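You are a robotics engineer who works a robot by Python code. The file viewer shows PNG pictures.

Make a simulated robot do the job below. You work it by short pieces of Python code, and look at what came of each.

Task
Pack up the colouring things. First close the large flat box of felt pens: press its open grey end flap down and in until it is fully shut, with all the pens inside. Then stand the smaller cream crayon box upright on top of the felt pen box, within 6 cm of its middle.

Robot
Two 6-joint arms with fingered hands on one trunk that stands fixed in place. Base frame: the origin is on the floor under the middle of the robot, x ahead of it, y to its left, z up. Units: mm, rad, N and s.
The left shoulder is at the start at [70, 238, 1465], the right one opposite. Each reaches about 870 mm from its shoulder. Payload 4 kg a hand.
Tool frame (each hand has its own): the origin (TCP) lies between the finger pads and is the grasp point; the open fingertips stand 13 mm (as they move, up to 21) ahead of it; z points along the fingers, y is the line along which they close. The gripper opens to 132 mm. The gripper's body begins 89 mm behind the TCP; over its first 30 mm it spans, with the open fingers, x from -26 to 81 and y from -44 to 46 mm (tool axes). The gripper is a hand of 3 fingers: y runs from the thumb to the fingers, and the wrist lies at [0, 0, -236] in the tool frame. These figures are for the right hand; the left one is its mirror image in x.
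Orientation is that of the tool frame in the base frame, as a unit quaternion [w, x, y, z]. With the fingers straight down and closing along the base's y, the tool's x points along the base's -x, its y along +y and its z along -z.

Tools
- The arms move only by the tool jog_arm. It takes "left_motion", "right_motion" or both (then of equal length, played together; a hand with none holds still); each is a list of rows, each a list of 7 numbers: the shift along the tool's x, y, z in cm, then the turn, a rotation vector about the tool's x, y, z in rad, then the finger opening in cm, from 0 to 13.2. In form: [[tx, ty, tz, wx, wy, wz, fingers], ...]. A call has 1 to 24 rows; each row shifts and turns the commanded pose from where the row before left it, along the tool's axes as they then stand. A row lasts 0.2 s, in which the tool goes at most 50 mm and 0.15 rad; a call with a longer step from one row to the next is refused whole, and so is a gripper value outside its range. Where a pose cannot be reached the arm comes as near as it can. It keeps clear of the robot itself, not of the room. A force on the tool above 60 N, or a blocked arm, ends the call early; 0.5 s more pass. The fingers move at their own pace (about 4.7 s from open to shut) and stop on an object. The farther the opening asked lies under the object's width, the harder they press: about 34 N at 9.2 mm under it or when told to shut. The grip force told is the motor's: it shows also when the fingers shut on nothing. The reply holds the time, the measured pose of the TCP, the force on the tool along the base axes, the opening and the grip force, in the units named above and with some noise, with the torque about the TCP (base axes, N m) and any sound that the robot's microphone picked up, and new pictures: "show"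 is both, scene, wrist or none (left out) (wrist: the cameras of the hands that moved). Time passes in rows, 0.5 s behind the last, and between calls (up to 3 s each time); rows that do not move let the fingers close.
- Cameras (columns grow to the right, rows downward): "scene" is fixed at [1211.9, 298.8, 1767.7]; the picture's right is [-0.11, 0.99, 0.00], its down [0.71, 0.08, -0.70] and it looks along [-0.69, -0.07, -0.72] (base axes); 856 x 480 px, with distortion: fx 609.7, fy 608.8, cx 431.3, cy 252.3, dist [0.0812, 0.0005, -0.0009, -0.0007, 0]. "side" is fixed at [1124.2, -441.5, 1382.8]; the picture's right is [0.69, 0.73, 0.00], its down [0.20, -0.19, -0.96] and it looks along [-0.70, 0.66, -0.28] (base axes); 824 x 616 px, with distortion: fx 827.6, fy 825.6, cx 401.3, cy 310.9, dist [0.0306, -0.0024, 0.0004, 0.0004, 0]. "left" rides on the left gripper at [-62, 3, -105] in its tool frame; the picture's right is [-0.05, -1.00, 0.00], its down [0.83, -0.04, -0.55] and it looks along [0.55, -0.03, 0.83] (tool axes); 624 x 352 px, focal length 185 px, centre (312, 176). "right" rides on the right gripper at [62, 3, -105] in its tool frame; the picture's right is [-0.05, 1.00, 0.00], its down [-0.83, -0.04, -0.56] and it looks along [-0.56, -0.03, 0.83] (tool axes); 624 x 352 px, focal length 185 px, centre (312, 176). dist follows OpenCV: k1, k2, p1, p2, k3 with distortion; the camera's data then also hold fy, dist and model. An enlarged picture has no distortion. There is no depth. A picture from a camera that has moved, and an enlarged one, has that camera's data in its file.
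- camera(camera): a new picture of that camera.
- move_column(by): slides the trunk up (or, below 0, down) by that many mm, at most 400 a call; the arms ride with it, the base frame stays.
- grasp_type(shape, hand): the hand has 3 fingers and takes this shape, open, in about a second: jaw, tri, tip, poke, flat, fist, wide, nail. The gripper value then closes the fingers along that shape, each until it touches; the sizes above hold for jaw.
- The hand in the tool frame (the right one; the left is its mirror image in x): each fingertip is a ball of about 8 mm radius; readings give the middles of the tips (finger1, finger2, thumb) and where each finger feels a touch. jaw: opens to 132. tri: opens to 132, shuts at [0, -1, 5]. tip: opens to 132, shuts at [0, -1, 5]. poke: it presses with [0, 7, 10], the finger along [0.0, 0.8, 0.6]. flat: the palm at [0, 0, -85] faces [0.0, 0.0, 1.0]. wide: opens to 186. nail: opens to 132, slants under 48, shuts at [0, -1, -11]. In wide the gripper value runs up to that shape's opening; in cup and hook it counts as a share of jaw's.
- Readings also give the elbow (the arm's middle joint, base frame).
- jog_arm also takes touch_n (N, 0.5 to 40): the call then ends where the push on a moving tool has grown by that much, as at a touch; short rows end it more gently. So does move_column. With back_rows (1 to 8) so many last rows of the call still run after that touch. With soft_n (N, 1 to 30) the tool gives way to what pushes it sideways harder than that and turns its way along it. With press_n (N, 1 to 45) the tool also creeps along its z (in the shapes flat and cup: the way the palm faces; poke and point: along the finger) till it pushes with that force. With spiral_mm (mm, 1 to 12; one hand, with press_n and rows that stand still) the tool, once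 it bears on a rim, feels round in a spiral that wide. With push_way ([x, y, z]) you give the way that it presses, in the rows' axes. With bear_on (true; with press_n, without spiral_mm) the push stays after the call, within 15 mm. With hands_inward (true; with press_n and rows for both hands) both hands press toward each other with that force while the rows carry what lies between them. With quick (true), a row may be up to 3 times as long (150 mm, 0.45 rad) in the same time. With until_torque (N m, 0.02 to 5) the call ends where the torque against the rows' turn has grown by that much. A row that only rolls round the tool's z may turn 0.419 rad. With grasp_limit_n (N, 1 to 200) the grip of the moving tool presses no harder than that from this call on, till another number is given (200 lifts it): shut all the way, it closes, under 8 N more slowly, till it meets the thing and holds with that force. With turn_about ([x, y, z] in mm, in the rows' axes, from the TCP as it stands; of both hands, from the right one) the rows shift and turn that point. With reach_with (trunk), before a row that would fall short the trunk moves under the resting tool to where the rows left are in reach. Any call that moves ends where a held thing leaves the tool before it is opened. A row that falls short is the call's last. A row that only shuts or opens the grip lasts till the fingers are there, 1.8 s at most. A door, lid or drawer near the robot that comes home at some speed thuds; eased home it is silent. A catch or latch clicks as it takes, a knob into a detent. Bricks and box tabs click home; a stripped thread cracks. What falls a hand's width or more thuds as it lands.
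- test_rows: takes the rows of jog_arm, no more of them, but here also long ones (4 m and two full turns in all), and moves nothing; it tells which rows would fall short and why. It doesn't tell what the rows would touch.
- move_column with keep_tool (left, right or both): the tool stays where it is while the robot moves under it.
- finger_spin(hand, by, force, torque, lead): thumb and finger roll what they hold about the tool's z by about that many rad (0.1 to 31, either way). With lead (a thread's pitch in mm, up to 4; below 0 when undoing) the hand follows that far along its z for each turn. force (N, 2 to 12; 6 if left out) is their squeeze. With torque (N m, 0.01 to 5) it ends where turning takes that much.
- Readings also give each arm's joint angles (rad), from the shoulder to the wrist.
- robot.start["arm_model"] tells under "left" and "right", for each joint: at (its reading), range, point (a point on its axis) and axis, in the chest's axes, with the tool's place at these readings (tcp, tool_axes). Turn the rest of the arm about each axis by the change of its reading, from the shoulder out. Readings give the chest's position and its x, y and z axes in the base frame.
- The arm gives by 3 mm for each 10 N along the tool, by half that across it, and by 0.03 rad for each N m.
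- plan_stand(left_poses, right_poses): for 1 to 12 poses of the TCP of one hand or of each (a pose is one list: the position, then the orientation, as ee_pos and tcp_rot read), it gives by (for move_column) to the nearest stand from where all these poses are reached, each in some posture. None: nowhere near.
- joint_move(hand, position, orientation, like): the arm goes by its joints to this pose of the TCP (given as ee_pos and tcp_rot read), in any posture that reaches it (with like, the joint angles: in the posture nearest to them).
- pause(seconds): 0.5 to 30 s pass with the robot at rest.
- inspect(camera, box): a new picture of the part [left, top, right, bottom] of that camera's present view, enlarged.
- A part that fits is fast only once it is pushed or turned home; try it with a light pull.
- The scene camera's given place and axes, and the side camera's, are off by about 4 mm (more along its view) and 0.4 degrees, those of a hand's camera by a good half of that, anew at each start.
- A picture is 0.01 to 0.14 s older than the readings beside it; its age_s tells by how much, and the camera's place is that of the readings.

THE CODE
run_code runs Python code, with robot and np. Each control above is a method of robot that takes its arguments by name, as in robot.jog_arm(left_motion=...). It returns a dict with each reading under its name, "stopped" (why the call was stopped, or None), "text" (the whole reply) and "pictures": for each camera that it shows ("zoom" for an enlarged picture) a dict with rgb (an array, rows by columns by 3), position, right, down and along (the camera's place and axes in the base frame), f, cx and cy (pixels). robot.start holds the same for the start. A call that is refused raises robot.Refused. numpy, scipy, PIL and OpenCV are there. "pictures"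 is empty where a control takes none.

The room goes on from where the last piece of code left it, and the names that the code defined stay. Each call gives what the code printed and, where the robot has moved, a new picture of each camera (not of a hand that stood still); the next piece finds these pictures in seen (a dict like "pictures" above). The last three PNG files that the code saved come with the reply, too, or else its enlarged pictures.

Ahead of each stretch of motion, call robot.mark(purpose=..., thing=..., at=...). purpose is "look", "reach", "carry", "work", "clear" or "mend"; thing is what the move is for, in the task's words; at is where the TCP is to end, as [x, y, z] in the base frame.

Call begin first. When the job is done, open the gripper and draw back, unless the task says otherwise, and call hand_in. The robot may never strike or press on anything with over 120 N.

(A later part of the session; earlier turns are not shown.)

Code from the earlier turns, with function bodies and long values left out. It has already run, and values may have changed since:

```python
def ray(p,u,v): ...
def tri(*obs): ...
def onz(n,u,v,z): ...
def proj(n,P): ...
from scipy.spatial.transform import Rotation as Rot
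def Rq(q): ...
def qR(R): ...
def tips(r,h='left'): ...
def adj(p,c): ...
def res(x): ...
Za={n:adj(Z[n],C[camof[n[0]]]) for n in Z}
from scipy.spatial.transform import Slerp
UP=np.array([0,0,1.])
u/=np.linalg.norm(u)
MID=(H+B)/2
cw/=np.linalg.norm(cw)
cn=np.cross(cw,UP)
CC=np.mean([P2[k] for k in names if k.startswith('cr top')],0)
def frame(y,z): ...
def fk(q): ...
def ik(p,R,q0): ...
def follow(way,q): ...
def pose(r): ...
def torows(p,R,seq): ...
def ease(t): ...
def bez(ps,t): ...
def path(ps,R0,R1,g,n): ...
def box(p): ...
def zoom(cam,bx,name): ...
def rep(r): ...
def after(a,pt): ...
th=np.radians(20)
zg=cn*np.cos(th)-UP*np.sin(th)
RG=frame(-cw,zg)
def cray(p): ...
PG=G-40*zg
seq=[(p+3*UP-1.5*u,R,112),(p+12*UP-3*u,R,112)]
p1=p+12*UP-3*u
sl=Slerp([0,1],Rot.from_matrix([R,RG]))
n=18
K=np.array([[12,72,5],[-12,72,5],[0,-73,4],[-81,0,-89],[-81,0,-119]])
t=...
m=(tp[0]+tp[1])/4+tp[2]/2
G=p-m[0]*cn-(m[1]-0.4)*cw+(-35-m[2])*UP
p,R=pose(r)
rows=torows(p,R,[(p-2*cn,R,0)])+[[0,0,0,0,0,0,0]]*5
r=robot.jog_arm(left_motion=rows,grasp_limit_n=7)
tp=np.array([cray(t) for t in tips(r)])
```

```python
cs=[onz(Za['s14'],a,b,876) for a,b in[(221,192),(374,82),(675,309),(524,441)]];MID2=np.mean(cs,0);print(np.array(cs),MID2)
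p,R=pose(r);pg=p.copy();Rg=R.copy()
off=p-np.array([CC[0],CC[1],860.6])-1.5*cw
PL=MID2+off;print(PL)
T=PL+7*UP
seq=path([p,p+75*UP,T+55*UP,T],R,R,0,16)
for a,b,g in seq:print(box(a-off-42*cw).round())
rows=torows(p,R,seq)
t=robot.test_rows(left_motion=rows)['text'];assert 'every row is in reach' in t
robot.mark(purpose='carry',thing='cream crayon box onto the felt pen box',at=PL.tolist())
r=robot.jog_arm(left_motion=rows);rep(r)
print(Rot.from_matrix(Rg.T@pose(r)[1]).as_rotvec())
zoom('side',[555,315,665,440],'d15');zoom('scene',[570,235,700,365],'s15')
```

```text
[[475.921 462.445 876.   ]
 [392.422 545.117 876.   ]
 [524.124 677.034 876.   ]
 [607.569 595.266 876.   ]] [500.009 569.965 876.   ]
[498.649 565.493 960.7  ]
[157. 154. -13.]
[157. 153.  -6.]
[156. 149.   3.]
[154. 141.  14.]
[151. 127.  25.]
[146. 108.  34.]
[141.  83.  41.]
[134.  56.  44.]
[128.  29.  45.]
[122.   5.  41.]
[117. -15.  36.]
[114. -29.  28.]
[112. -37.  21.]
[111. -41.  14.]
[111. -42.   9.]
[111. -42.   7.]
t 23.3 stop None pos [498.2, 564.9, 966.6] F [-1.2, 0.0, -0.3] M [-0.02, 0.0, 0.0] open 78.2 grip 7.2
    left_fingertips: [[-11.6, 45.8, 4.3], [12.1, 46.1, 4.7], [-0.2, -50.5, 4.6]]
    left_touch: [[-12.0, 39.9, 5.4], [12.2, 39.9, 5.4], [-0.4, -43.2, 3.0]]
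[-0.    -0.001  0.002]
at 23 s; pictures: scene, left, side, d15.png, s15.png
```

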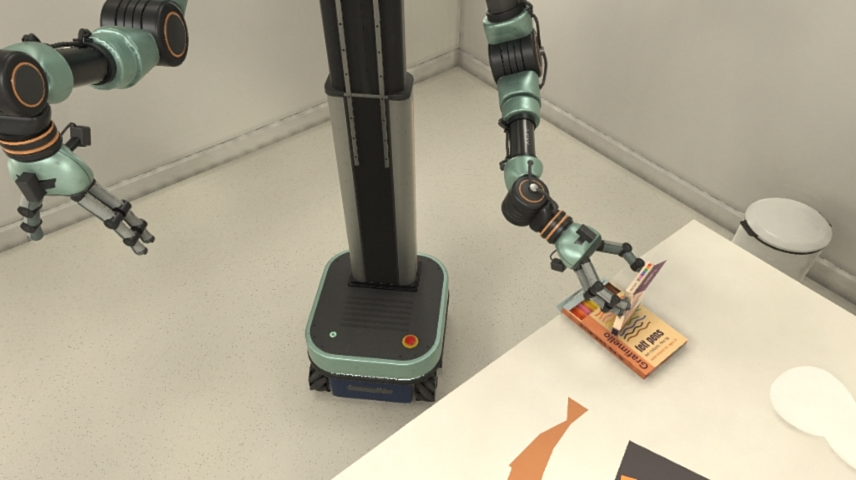

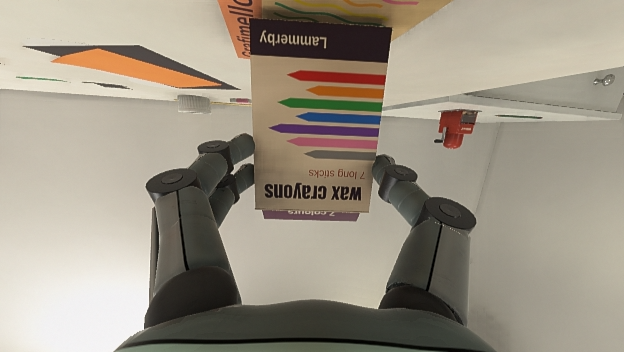

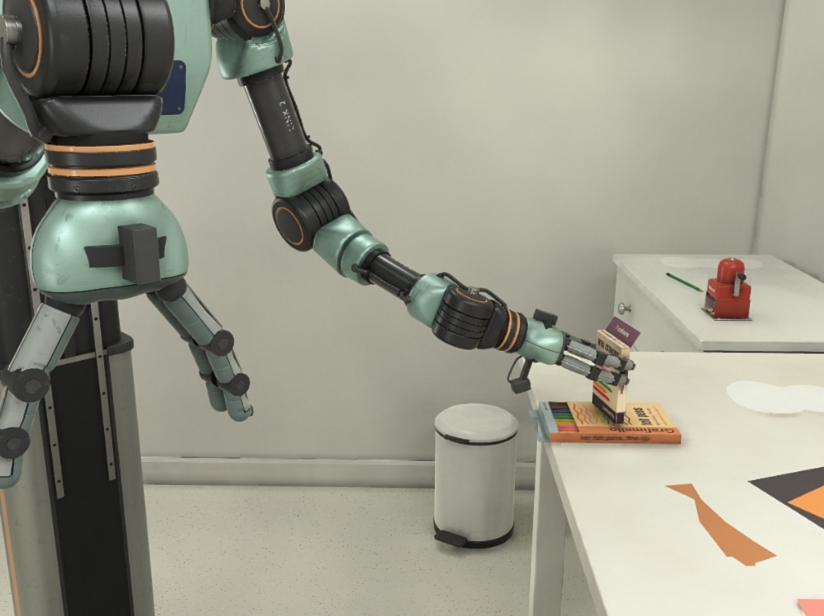

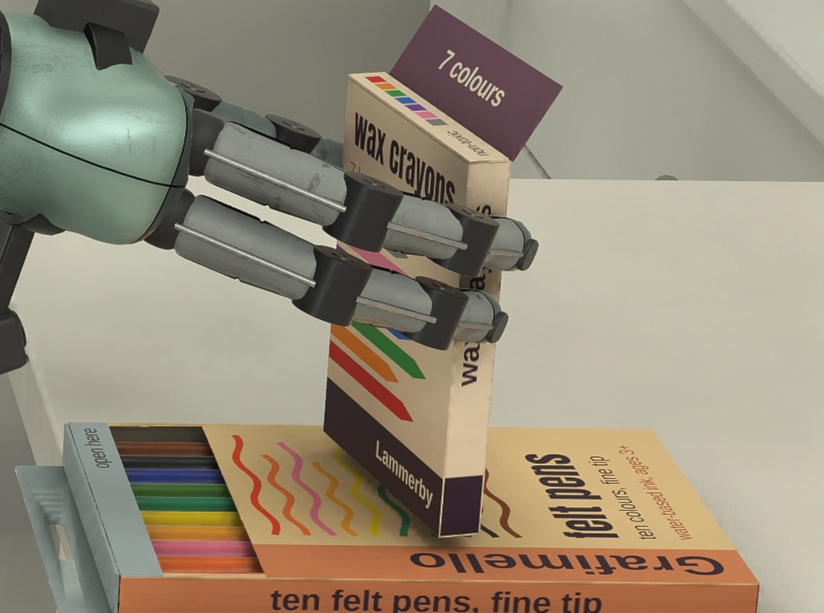

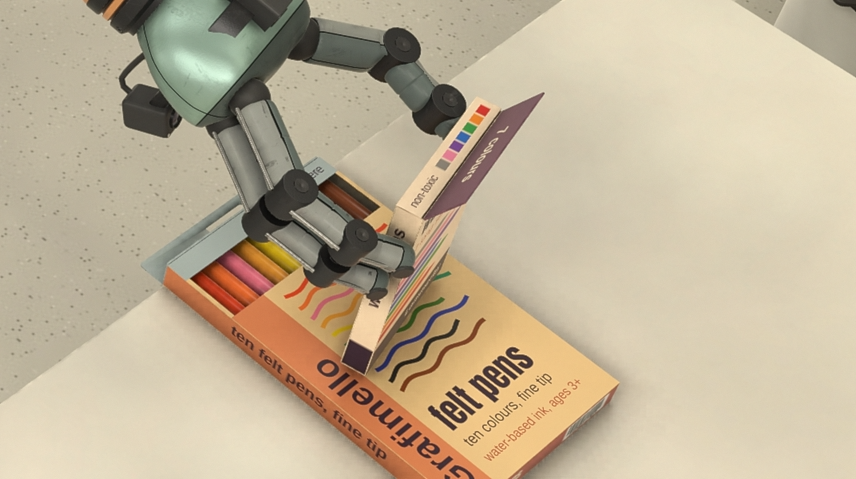

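```python
a=tri((Za['d15'],466,162),(Za['s15'],396,206));b=tri((Za['d15'],439,537),(Za['s15'],341,361));print(a,b,cray(a[0])-cray(b[0]))
d=cray(a[0])-cray(b[0]);assert abs(d[0])<3 and abs(d[1])<3
p,R=pose(r)
seq=[(p-s*UP,R,0) for s in(1.8,3.4,4.6,5.4,6.0,6.5,7.0,7.4)]
robot.mark(purpose='carry',thing='cream crayon box: set it on the felt pen box',at=PL.tolist())
r=robot.jog_arm(left_motion=torows(p,R,seq),touch_n=2);rep(r)
zoom('side',[575,385,645,440],'d16')
```

```text
(array([531.347, 542.629, 999.293]), [0.5, 0.5]) (array([531.114, 543.083, 882.458]), [0.3, 0.3]) [ -0.266  -0.436 116.835]
t 25.3 stop None pos [498.0, 563.9, 962.1] F [-0.4, 0.8, 1.3] M [-0.01, -0.03, 0.0] open 78.1 grip 7.0
    left_fingertips: [[-11.6, 45.8, 4.3], [12.1, 46.1, 4.7], [-0.2, -50.5, 4.6]]
    left_touch: [[-11.6, 40.3, 5.1], [12.8, 39.7, 4.9], [-0.1, -43.1, 3.1]]
at 25 s; pictures: scene, left, side, d16.png
```

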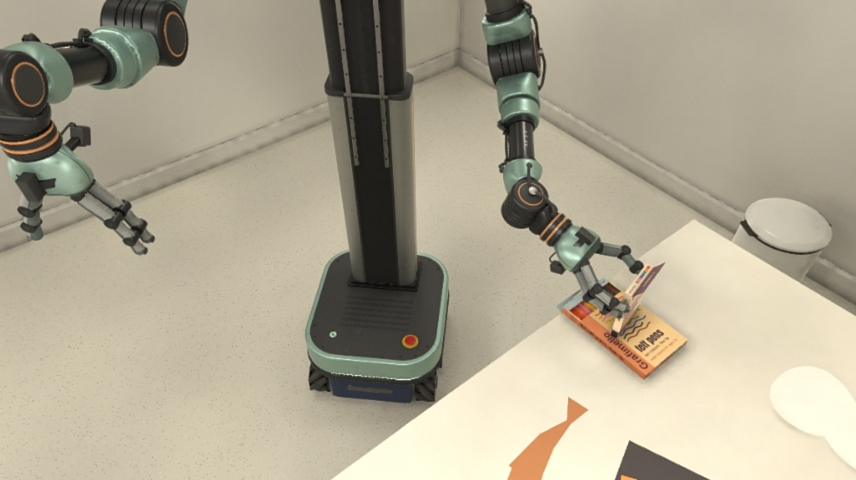

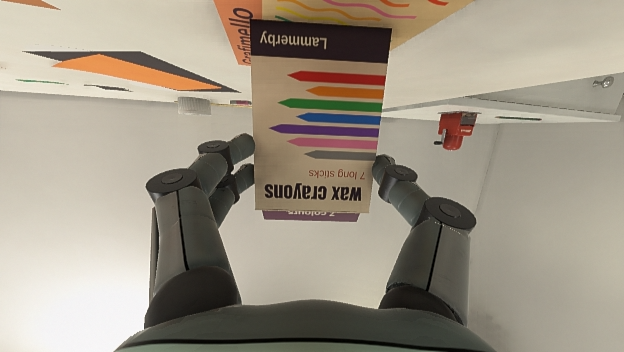

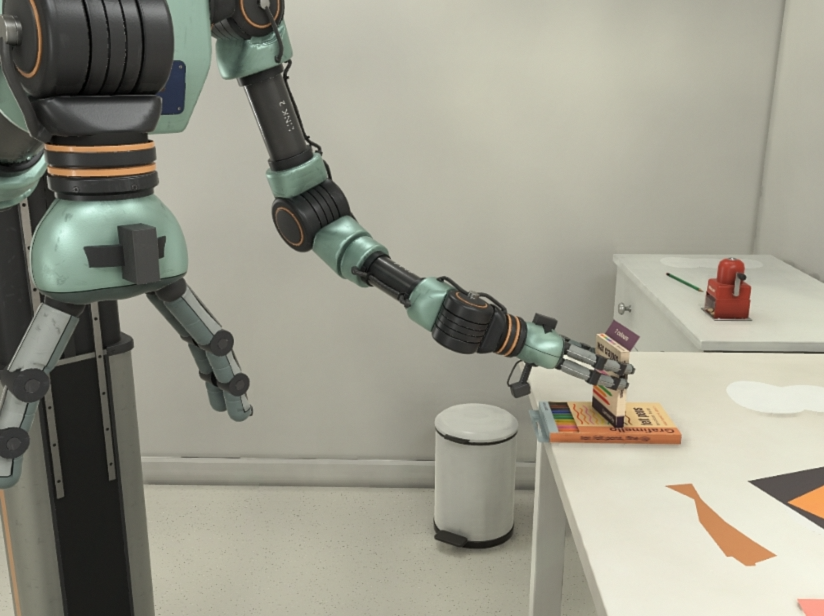

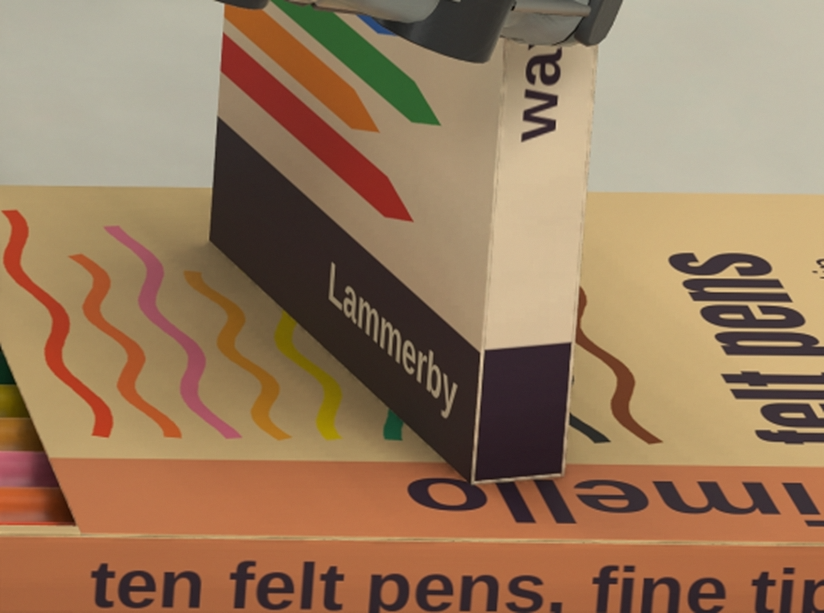

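```python
r=robot.pause(seconds=0.5);rep(r)
zoom('scene',[595,305,655,355],'s16')
print(proj(Za['d16'],[531,542.6,876]),proj(Za['s16'],[531,542.6,876]))
```

```text
t 25.8 stop None pos [497.5, 563.8, 962.1] F [0.5, -0.4, 0.5] M [0.03, 0.02, -0.02] open 78.1 grip 6.6
    left_mean force: [0.14, 0.45, 1.03]
    left_fingertips: [[-11.6, 45.8, 4.3], [12.1, 46.1, 4.7], [-0.2, -50.5, 4.6]]
    left_touch: [[-12.1, 40.4, 5.9], [11.8, 40.0, 5.3], [0.2, -42.8, 3.4]]
[465.071 485.899] [282.938 290.766]
at 26 s; pictures: scene, side, s16.png
```

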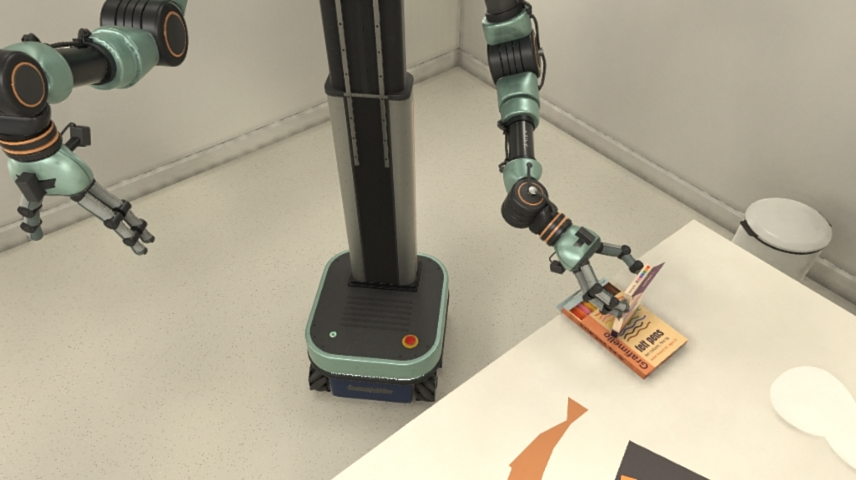

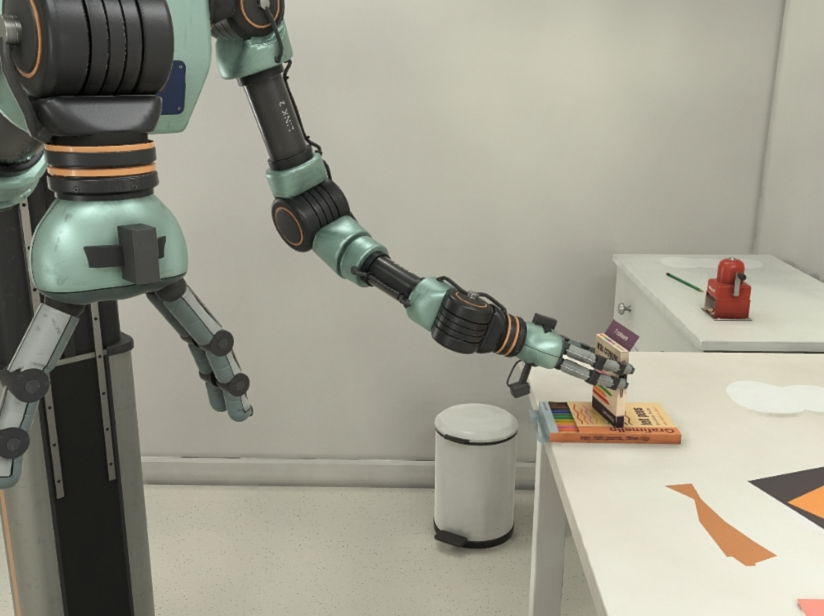

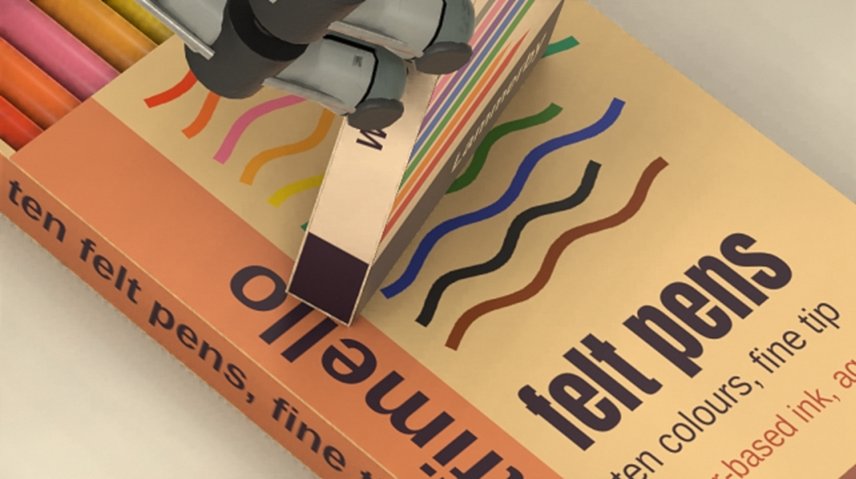

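```python
print(tri((Za['d16'],473,483),(Za['s16'],286,291)))
p,R=pose(r);E=p-125*cn+105*UP
rows=[[0,0,0,0,0,0,10.8]]+torows(p,R,path([p,p-80*R[:,2],E],R,R,132,10))
t=robot.test_rows(left_motion=rows)['text'];assert 'every row is in reach' in t
robot.mark(purpose='clear',thing='cream crayon box',at=E.tolist())
r=robot.jog_arm(left_motion=rows[:1]);rep(r)
assert r['left_opening']>98
r=robot.jog_arm(left_motion=rows[1:]);rep(r)
zoom('side',[520,310,700,455],'d17');zoom('scene',[545,250,705,385],'s17');zoom('left',[220,0,400,130],'l17')
```

```text
(array([531.743, 542.985, 876.697]), [0.2, 0.2])
t 27.3 stop None pos [498.1, 564.8, 960.2] F [-1.0, 0.2, 0.2] M [0.01, -0.01, 0.0] open 106.8 grip 0.1
    left_mean force: [0.05, -0.14, 0.41]
    left_fingertips: [[-12.2, 61.5, 5.7], [12.5, 61.1, 5.3], [-0.1, -62.9, 4.0]]
t 30.4 stop None pos [432.7, 458.1, 1065.3] F [0.1, 0.7, 0.4] M [0.01, -0.01, -0.01] open 131.4 grip 0.1
    left_fingertips: [[-12.0, 74.0, 6.3], [11.5, 73.6, 5.9], [0.1, -75.3, 4.3]]
at 30 s; pictures: scene, left, side, d17.png, s17.png, l17.png
```

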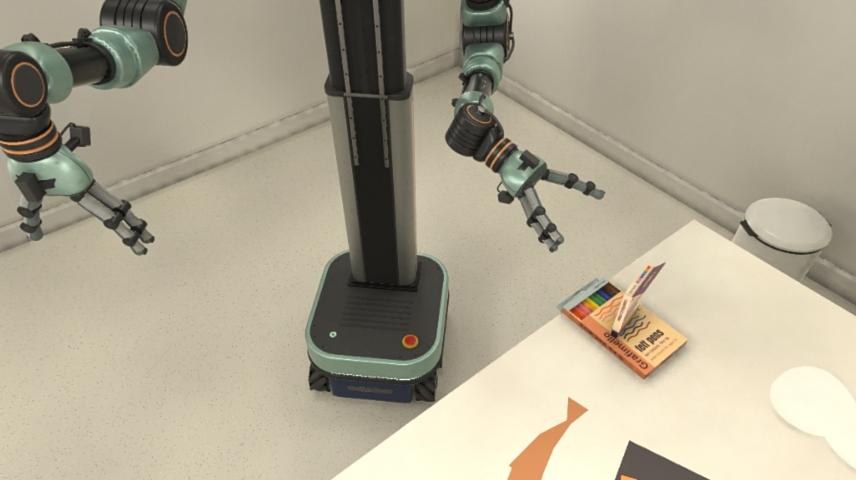

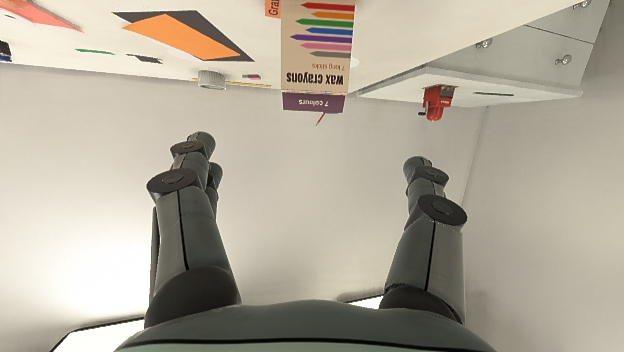

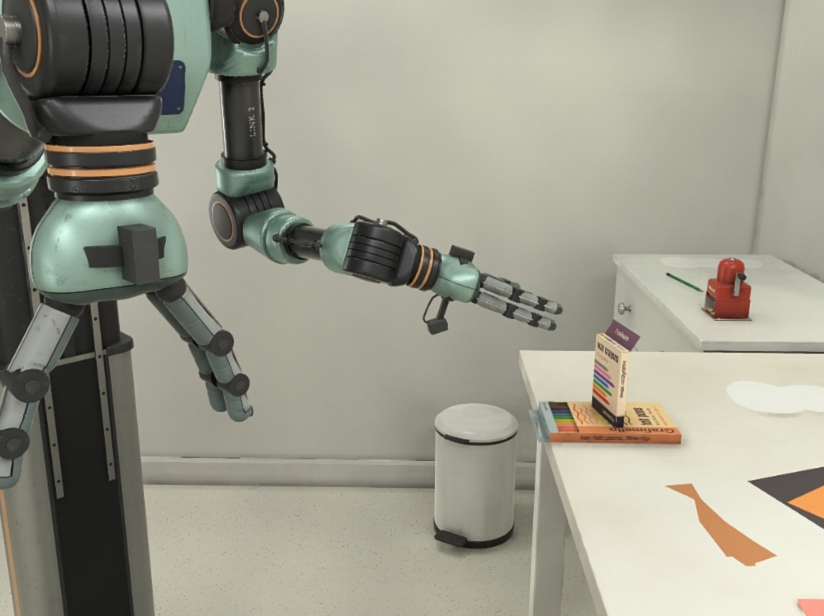

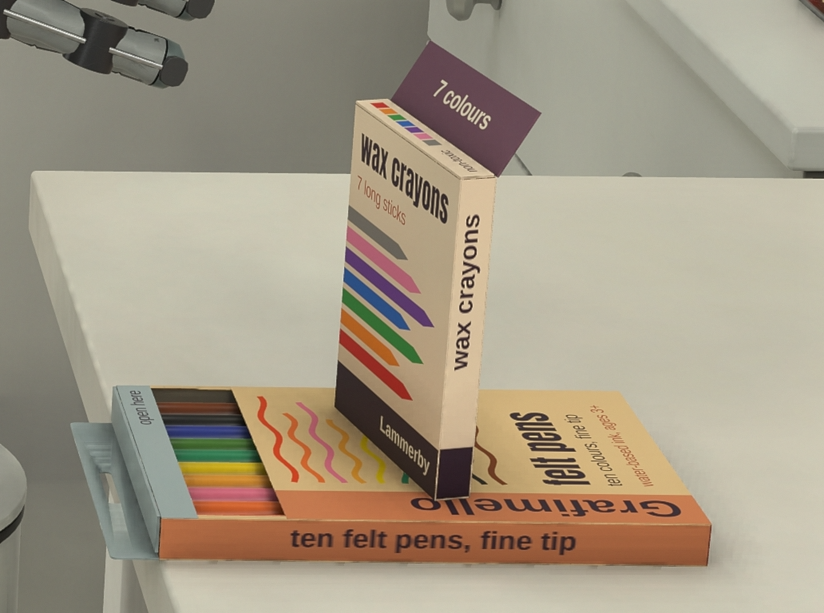

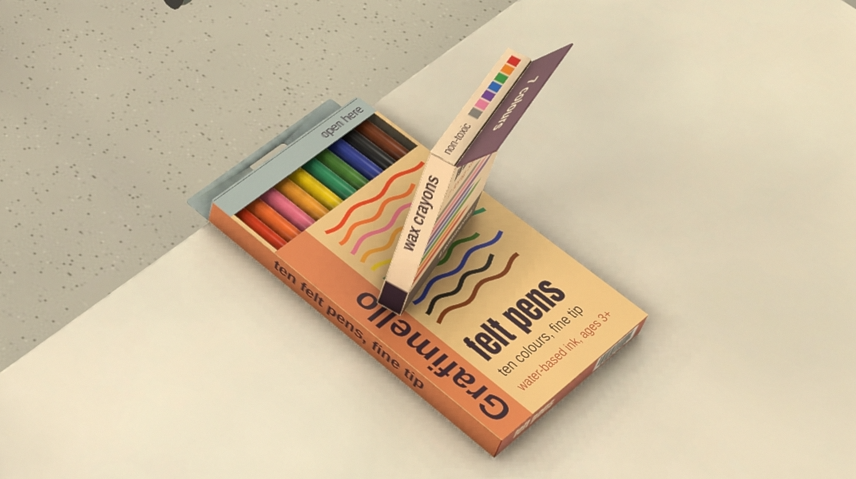

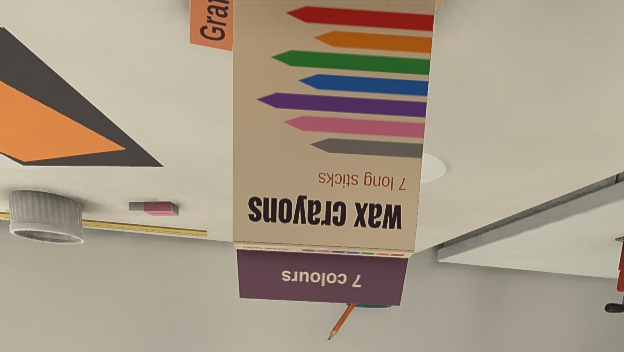

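```python
a=tri((Za['d17'],357,101),(Za['s17'],508,48))[0];b=tri((Za['d17'],496,177),(Za['s17'],457,166))[0]
m=np.mean([onz(Za['s17'],x,y,876) for x,y in[(211,204),(361,97),(648,316),(501,442)]],0)
print((a+b)/2,m,'off middle',np.linalg.norm(((a+b)/2-m)[:2]),'pen box moved',np.linalg.norm((m-MID)[:2]))
zoom('side',[515,392,575,452],'d18')
```

```text
[499.705 570.627 993.659] [500.264 570.04  876.   ] off middle 0.8106695651469314 pen box moved 8.334814673425393
at 30 s; pictures: d18.png
```

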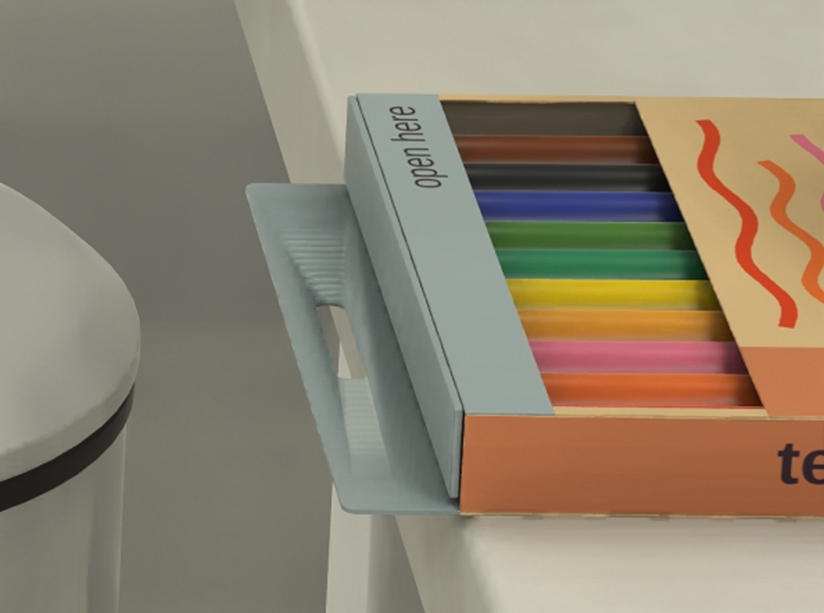

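Request:
hand_in()

```text
Handed in.
```

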